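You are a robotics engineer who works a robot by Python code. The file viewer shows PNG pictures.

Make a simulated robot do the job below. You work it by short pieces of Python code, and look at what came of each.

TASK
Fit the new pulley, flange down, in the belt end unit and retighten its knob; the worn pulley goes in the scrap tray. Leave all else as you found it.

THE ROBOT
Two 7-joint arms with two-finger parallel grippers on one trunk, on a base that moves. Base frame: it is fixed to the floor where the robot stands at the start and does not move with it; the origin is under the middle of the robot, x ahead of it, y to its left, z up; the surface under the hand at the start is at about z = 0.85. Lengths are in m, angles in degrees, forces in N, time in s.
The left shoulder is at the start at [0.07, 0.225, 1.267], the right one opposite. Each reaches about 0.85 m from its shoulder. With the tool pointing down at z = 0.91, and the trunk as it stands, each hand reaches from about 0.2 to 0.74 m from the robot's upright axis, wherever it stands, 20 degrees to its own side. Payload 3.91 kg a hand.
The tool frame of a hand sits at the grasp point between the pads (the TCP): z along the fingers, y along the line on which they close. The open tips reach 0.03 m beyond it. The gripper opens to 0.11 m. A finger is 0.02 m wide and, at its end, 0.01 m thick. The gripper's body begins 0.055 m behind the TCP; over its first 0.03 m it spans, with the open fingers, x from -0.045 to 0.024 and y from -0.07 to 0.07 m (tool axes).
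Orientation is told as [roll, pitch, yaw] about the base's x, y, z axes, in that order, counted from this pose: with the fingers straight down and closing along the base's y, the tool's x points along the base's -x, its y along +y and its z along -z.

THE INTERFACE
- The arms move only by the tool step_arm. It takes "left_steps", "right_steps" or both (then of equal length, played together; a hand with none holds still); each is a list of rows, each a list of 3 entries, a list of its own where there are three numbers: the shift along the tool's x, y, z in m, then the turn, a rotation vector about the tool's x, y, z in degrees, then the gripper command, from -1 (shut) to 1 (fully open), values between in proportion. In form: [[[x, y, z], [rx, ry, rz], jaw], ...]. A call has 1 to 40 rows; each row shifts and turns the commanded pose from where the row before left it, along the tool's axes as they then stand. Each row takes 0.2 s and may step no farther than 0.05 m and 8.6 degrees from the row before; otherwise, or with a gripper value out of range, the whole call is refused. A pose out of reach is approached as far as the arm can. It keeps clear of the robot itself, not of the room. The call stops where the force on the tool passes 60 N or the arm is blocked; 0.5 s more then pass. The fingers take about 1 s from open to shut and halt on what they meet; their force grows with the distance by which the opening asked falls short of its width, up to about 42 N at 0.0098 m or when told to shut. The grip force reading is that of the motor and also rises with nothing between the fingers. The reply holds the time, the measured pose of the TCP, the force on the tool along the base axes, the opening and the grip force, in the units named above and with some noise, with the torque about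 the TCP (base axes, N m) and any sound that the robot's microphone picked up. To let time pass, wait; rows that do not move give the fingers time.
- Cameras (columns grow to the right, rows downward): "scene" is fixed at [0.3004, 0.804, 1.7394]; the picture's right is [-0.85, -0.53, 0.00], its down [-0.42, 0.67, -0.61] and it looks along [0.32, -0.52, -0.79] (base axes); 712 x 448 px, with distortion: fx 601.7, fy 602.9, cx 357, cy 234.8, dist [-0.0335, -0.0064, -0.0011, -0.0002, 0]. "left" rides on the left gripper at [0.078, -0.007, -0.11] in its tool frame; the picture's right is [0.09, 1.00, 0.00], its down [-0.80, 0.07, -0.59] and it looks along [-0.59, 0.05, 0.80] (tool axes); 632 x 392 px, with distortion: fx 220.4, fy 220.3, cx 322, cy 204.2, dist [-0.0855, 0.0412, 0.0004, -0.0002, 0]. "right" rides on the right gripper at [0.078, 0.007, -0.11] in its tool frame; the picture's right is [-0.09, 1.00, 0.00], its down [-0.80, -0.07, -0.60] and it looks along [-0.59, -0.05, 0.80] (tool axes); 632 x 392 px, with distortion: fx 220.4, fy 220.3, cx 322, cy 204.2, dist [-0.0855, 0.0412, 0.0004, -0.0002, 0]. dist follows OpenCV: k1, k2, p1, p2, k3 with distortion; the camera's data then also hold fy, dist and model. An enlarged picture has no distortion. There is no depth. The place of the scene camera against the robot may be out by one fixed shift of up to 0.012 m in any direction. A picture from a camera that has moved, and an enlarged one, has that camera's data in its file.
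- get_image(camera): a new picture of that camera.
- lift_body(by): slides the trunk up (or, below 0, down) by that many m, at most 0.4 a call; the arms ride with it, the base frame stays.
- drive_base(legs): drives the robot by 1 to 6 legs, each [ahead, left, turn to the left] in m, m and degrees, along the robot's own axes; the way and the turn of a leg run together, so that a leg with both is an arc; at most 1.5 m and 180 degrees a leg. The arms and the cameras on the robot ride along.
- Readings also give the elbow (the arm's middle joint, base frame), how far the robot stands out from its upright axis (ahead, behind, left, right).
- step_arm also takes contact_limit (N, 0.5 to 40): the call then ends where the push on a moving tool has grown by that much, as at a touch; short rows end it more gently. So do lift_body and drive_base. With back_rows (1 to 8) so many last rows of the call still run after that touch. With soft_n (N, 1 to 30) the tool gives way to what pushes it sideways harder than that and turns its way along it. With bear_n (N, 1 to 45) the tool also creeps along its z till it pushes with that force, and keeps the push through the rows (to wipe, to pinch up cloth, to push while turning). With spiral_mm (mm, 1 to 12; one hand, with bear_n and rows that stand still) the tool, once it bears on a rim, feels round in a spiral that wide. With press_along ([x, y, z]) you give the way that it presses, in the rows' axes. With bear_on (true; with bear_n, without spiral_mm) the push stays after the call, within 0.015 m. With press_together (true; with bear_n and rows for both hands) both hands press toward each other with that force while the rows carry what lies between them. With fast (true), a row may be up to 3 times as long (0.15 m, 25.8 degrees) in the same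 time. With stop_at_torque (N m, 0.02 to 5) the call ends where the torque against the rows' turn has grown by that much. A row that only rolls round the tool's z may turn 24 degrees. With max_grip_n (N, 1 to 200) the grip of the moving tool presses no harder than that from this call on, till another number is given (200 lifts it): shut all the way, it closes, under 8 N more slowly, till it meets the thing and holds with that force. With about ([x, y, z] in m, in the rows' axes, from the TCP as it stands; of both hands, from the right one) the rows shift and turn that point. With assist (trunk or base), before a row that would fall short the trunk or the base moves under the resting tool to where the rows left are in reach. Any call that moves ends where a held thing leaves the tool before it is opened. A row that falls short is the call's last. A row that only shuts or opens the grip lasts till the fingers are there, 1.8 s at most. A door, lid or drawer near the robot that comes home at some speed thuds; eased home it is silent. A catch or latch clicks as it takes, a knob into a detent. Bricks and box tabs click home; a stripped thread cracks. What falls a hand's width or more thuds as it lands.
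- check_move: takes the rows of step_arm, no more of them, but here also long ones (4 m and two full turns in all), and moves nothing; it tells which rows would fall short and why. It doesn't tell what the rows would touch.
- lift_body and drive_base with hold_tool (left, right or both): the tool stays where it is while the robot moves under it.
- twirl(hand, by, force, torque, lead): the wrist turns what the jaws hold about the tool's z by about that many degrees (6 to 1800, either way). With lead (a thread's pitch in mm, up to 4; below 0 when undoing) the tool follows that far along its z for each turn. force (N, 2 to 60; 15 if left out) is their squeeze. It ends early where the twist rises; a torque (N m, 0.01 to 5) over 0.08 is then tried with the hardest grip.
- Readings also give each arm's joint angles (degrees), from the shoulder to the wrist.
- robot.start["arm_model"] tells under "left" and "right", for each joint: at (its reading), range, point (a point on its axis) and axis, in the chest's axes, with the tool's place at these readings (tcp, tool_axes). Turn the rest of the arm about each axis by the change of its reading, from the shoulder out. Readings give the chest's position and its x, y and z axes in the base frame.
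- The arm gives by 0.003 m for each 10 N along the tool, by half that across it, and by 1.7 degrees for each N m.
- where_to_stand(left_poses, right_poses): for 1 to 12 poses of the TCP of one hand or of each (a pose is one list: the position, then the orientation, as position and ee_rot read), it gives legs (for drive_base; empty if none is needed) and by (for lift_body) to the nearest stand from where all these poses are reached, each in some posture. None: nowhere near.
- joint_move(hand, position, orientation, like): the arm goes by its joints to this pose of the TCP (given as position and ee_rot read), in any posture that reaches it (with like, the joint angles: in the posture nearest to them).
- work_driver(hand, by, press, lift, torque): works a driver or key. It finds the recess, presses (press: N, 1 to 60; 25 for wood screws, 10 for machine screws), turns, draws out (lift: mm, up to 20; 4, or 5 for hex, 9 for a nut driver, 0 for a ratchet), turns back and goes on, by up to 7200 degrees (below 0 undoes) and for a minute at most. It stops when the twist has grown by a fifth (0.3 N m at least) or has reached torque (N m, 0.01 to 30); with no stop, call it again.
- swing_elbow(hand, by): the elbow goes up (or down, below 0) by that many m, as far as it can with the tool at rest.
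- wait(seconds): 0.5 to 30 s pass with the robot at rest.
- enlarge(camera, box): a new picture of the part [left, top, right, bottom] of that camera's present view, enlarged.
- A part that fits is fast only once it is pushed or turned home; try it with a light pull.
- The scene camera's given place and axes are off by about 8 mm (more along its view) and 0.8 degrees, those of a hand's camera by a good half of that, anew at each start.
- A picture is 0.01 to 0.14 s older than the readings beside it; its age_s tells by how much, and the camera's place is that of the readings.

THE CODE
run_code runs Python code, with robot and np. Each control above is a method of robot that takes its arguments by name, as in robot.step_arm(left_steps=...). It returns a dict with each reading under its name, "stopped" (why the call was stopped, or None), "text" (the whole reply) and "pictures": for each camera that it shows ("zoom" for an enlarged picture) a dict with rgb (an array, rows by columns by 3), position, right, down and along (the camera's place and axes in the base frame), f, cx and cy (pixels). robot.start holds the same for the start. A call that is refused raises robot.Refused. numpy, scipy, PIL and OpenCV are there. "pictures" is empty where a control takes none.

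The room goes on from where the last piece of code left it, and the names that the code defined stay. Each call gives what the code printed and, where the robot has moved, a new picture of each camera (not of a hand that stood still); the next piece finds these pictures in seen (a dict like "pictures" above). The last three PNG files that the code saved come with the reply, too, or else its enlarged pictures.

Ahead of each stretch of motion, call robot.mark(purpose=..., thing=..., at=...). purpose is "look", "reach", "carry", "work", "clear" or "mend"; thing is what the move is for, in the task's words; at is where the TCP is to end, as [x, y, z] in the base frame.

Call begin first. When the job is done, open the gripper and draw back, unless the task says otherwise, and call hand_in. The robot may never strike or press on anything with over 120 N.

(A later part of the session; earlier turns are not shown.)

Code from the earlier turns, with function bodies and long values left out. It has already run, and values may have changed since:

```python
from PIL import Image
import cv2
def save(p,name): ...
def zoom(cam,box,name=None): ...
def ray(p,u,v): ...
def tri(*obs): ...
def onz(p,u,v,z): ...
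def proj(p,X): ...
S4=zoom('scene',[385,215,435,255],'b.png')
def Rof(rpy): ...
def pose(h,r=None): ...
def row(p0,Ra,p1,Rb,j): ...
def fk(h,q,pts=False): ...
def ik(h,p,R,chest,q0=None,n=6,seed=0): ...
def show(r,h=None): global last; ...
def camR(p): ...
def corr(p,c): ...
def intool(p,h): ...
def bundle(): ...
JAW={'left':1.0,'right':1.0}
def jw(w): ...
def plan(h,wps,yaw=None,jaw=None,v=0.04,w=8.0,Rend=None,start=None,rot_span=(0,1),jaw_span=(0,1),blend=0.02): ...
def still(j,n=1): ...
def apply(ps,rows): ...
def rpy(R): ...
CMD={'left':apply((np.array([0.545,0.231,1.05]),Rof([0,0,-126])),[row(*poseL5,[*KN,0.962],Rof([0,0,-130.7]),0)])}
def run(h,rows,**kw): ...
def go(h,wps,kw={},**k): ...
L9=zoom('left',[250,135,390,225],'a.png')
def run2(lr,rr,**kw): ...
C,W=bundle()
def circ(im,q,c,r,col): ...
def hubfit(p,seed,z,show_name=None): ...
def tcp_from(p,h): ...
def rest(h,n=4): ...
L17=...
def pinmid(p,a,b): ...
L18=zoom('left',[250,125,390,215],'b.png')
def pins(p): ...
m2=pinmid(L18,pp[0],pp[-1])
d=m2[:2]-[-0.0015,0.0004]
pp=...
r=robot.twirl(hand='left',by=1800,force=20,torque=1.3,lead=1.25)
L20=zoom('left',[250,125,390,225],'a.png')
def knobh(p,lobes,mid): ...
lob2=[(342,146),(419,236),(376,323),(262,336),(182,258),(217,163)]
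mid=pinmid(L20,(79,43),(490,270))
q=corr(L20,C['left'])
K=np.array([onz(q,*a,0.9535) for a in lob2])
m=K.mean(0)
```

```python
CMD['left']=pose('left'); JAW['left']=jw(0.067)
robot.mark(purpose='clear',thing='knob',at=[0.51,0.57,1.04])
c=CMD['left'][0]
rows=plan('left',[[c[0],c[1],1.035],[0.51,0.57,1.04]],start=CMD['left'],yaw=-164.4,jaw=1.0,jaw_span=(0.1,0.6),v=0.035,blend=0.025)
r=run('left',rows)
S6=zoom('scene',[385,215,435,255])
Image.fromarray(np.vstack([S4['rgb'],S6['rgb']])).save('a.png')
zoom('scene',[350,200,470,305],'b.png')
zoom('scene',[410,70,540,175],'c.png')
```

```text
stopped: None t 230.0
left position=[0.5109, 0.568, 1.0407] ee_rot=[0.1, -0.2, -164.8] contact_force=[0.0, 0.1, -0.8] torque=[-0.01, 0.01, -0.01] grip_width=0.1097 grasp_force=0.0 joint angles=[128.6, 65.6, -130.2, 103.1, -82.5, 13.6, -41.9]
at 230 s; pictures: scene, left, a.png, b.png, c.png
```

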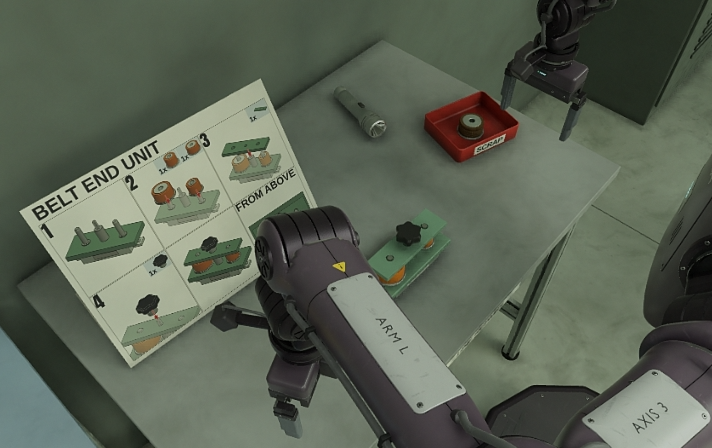

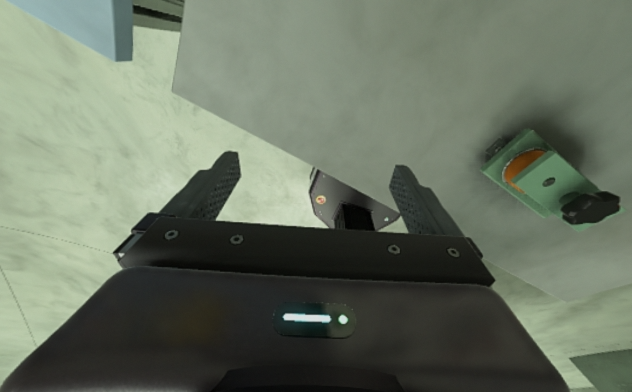

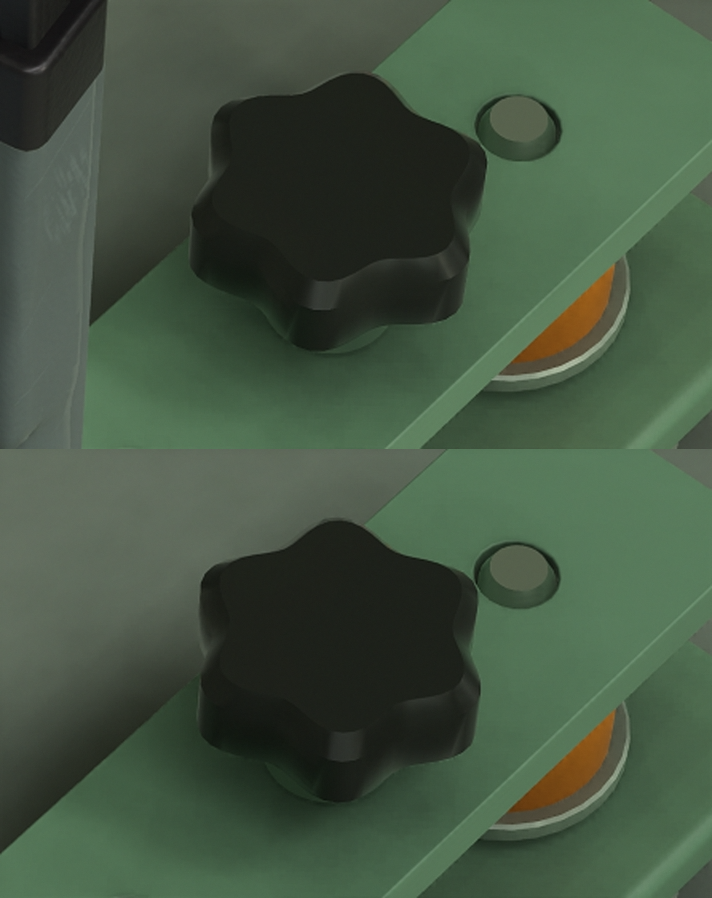

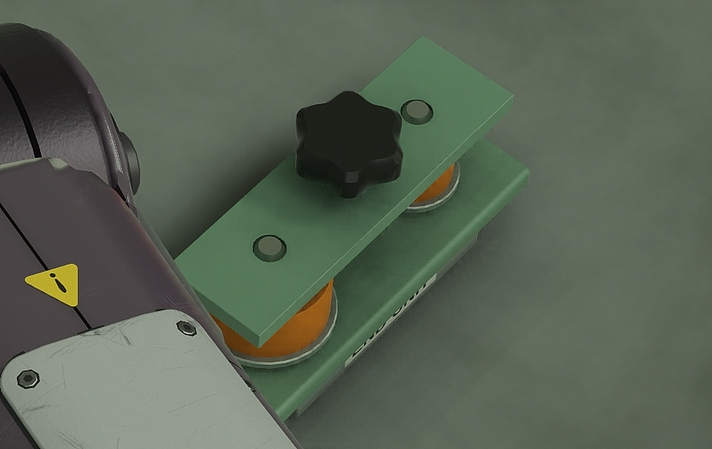

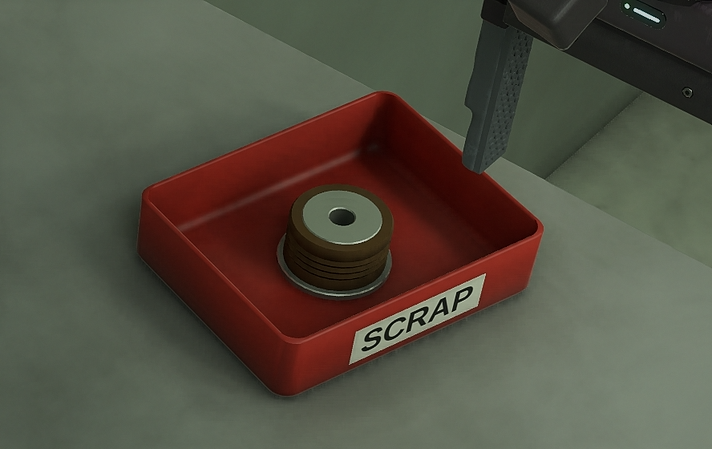

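```python
zoom('left',[475,120,630,240],'a.png')
zoom('left',[545,175,625,232],'b.png')
```

```text
at 230 s; pictures: a.png, b.png
```

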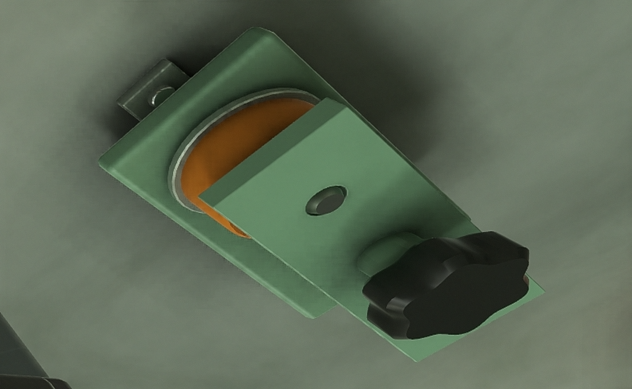

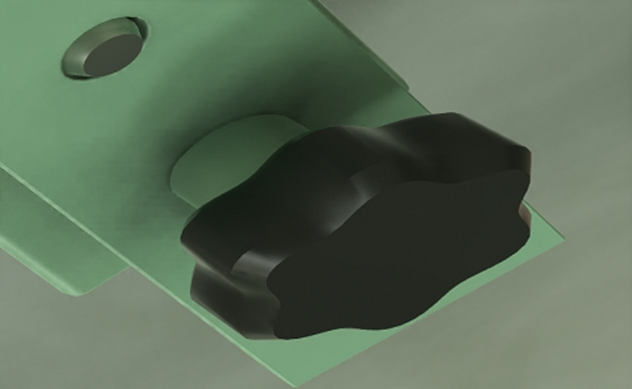

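Request:
hand_in()

```text
Handed in.
```

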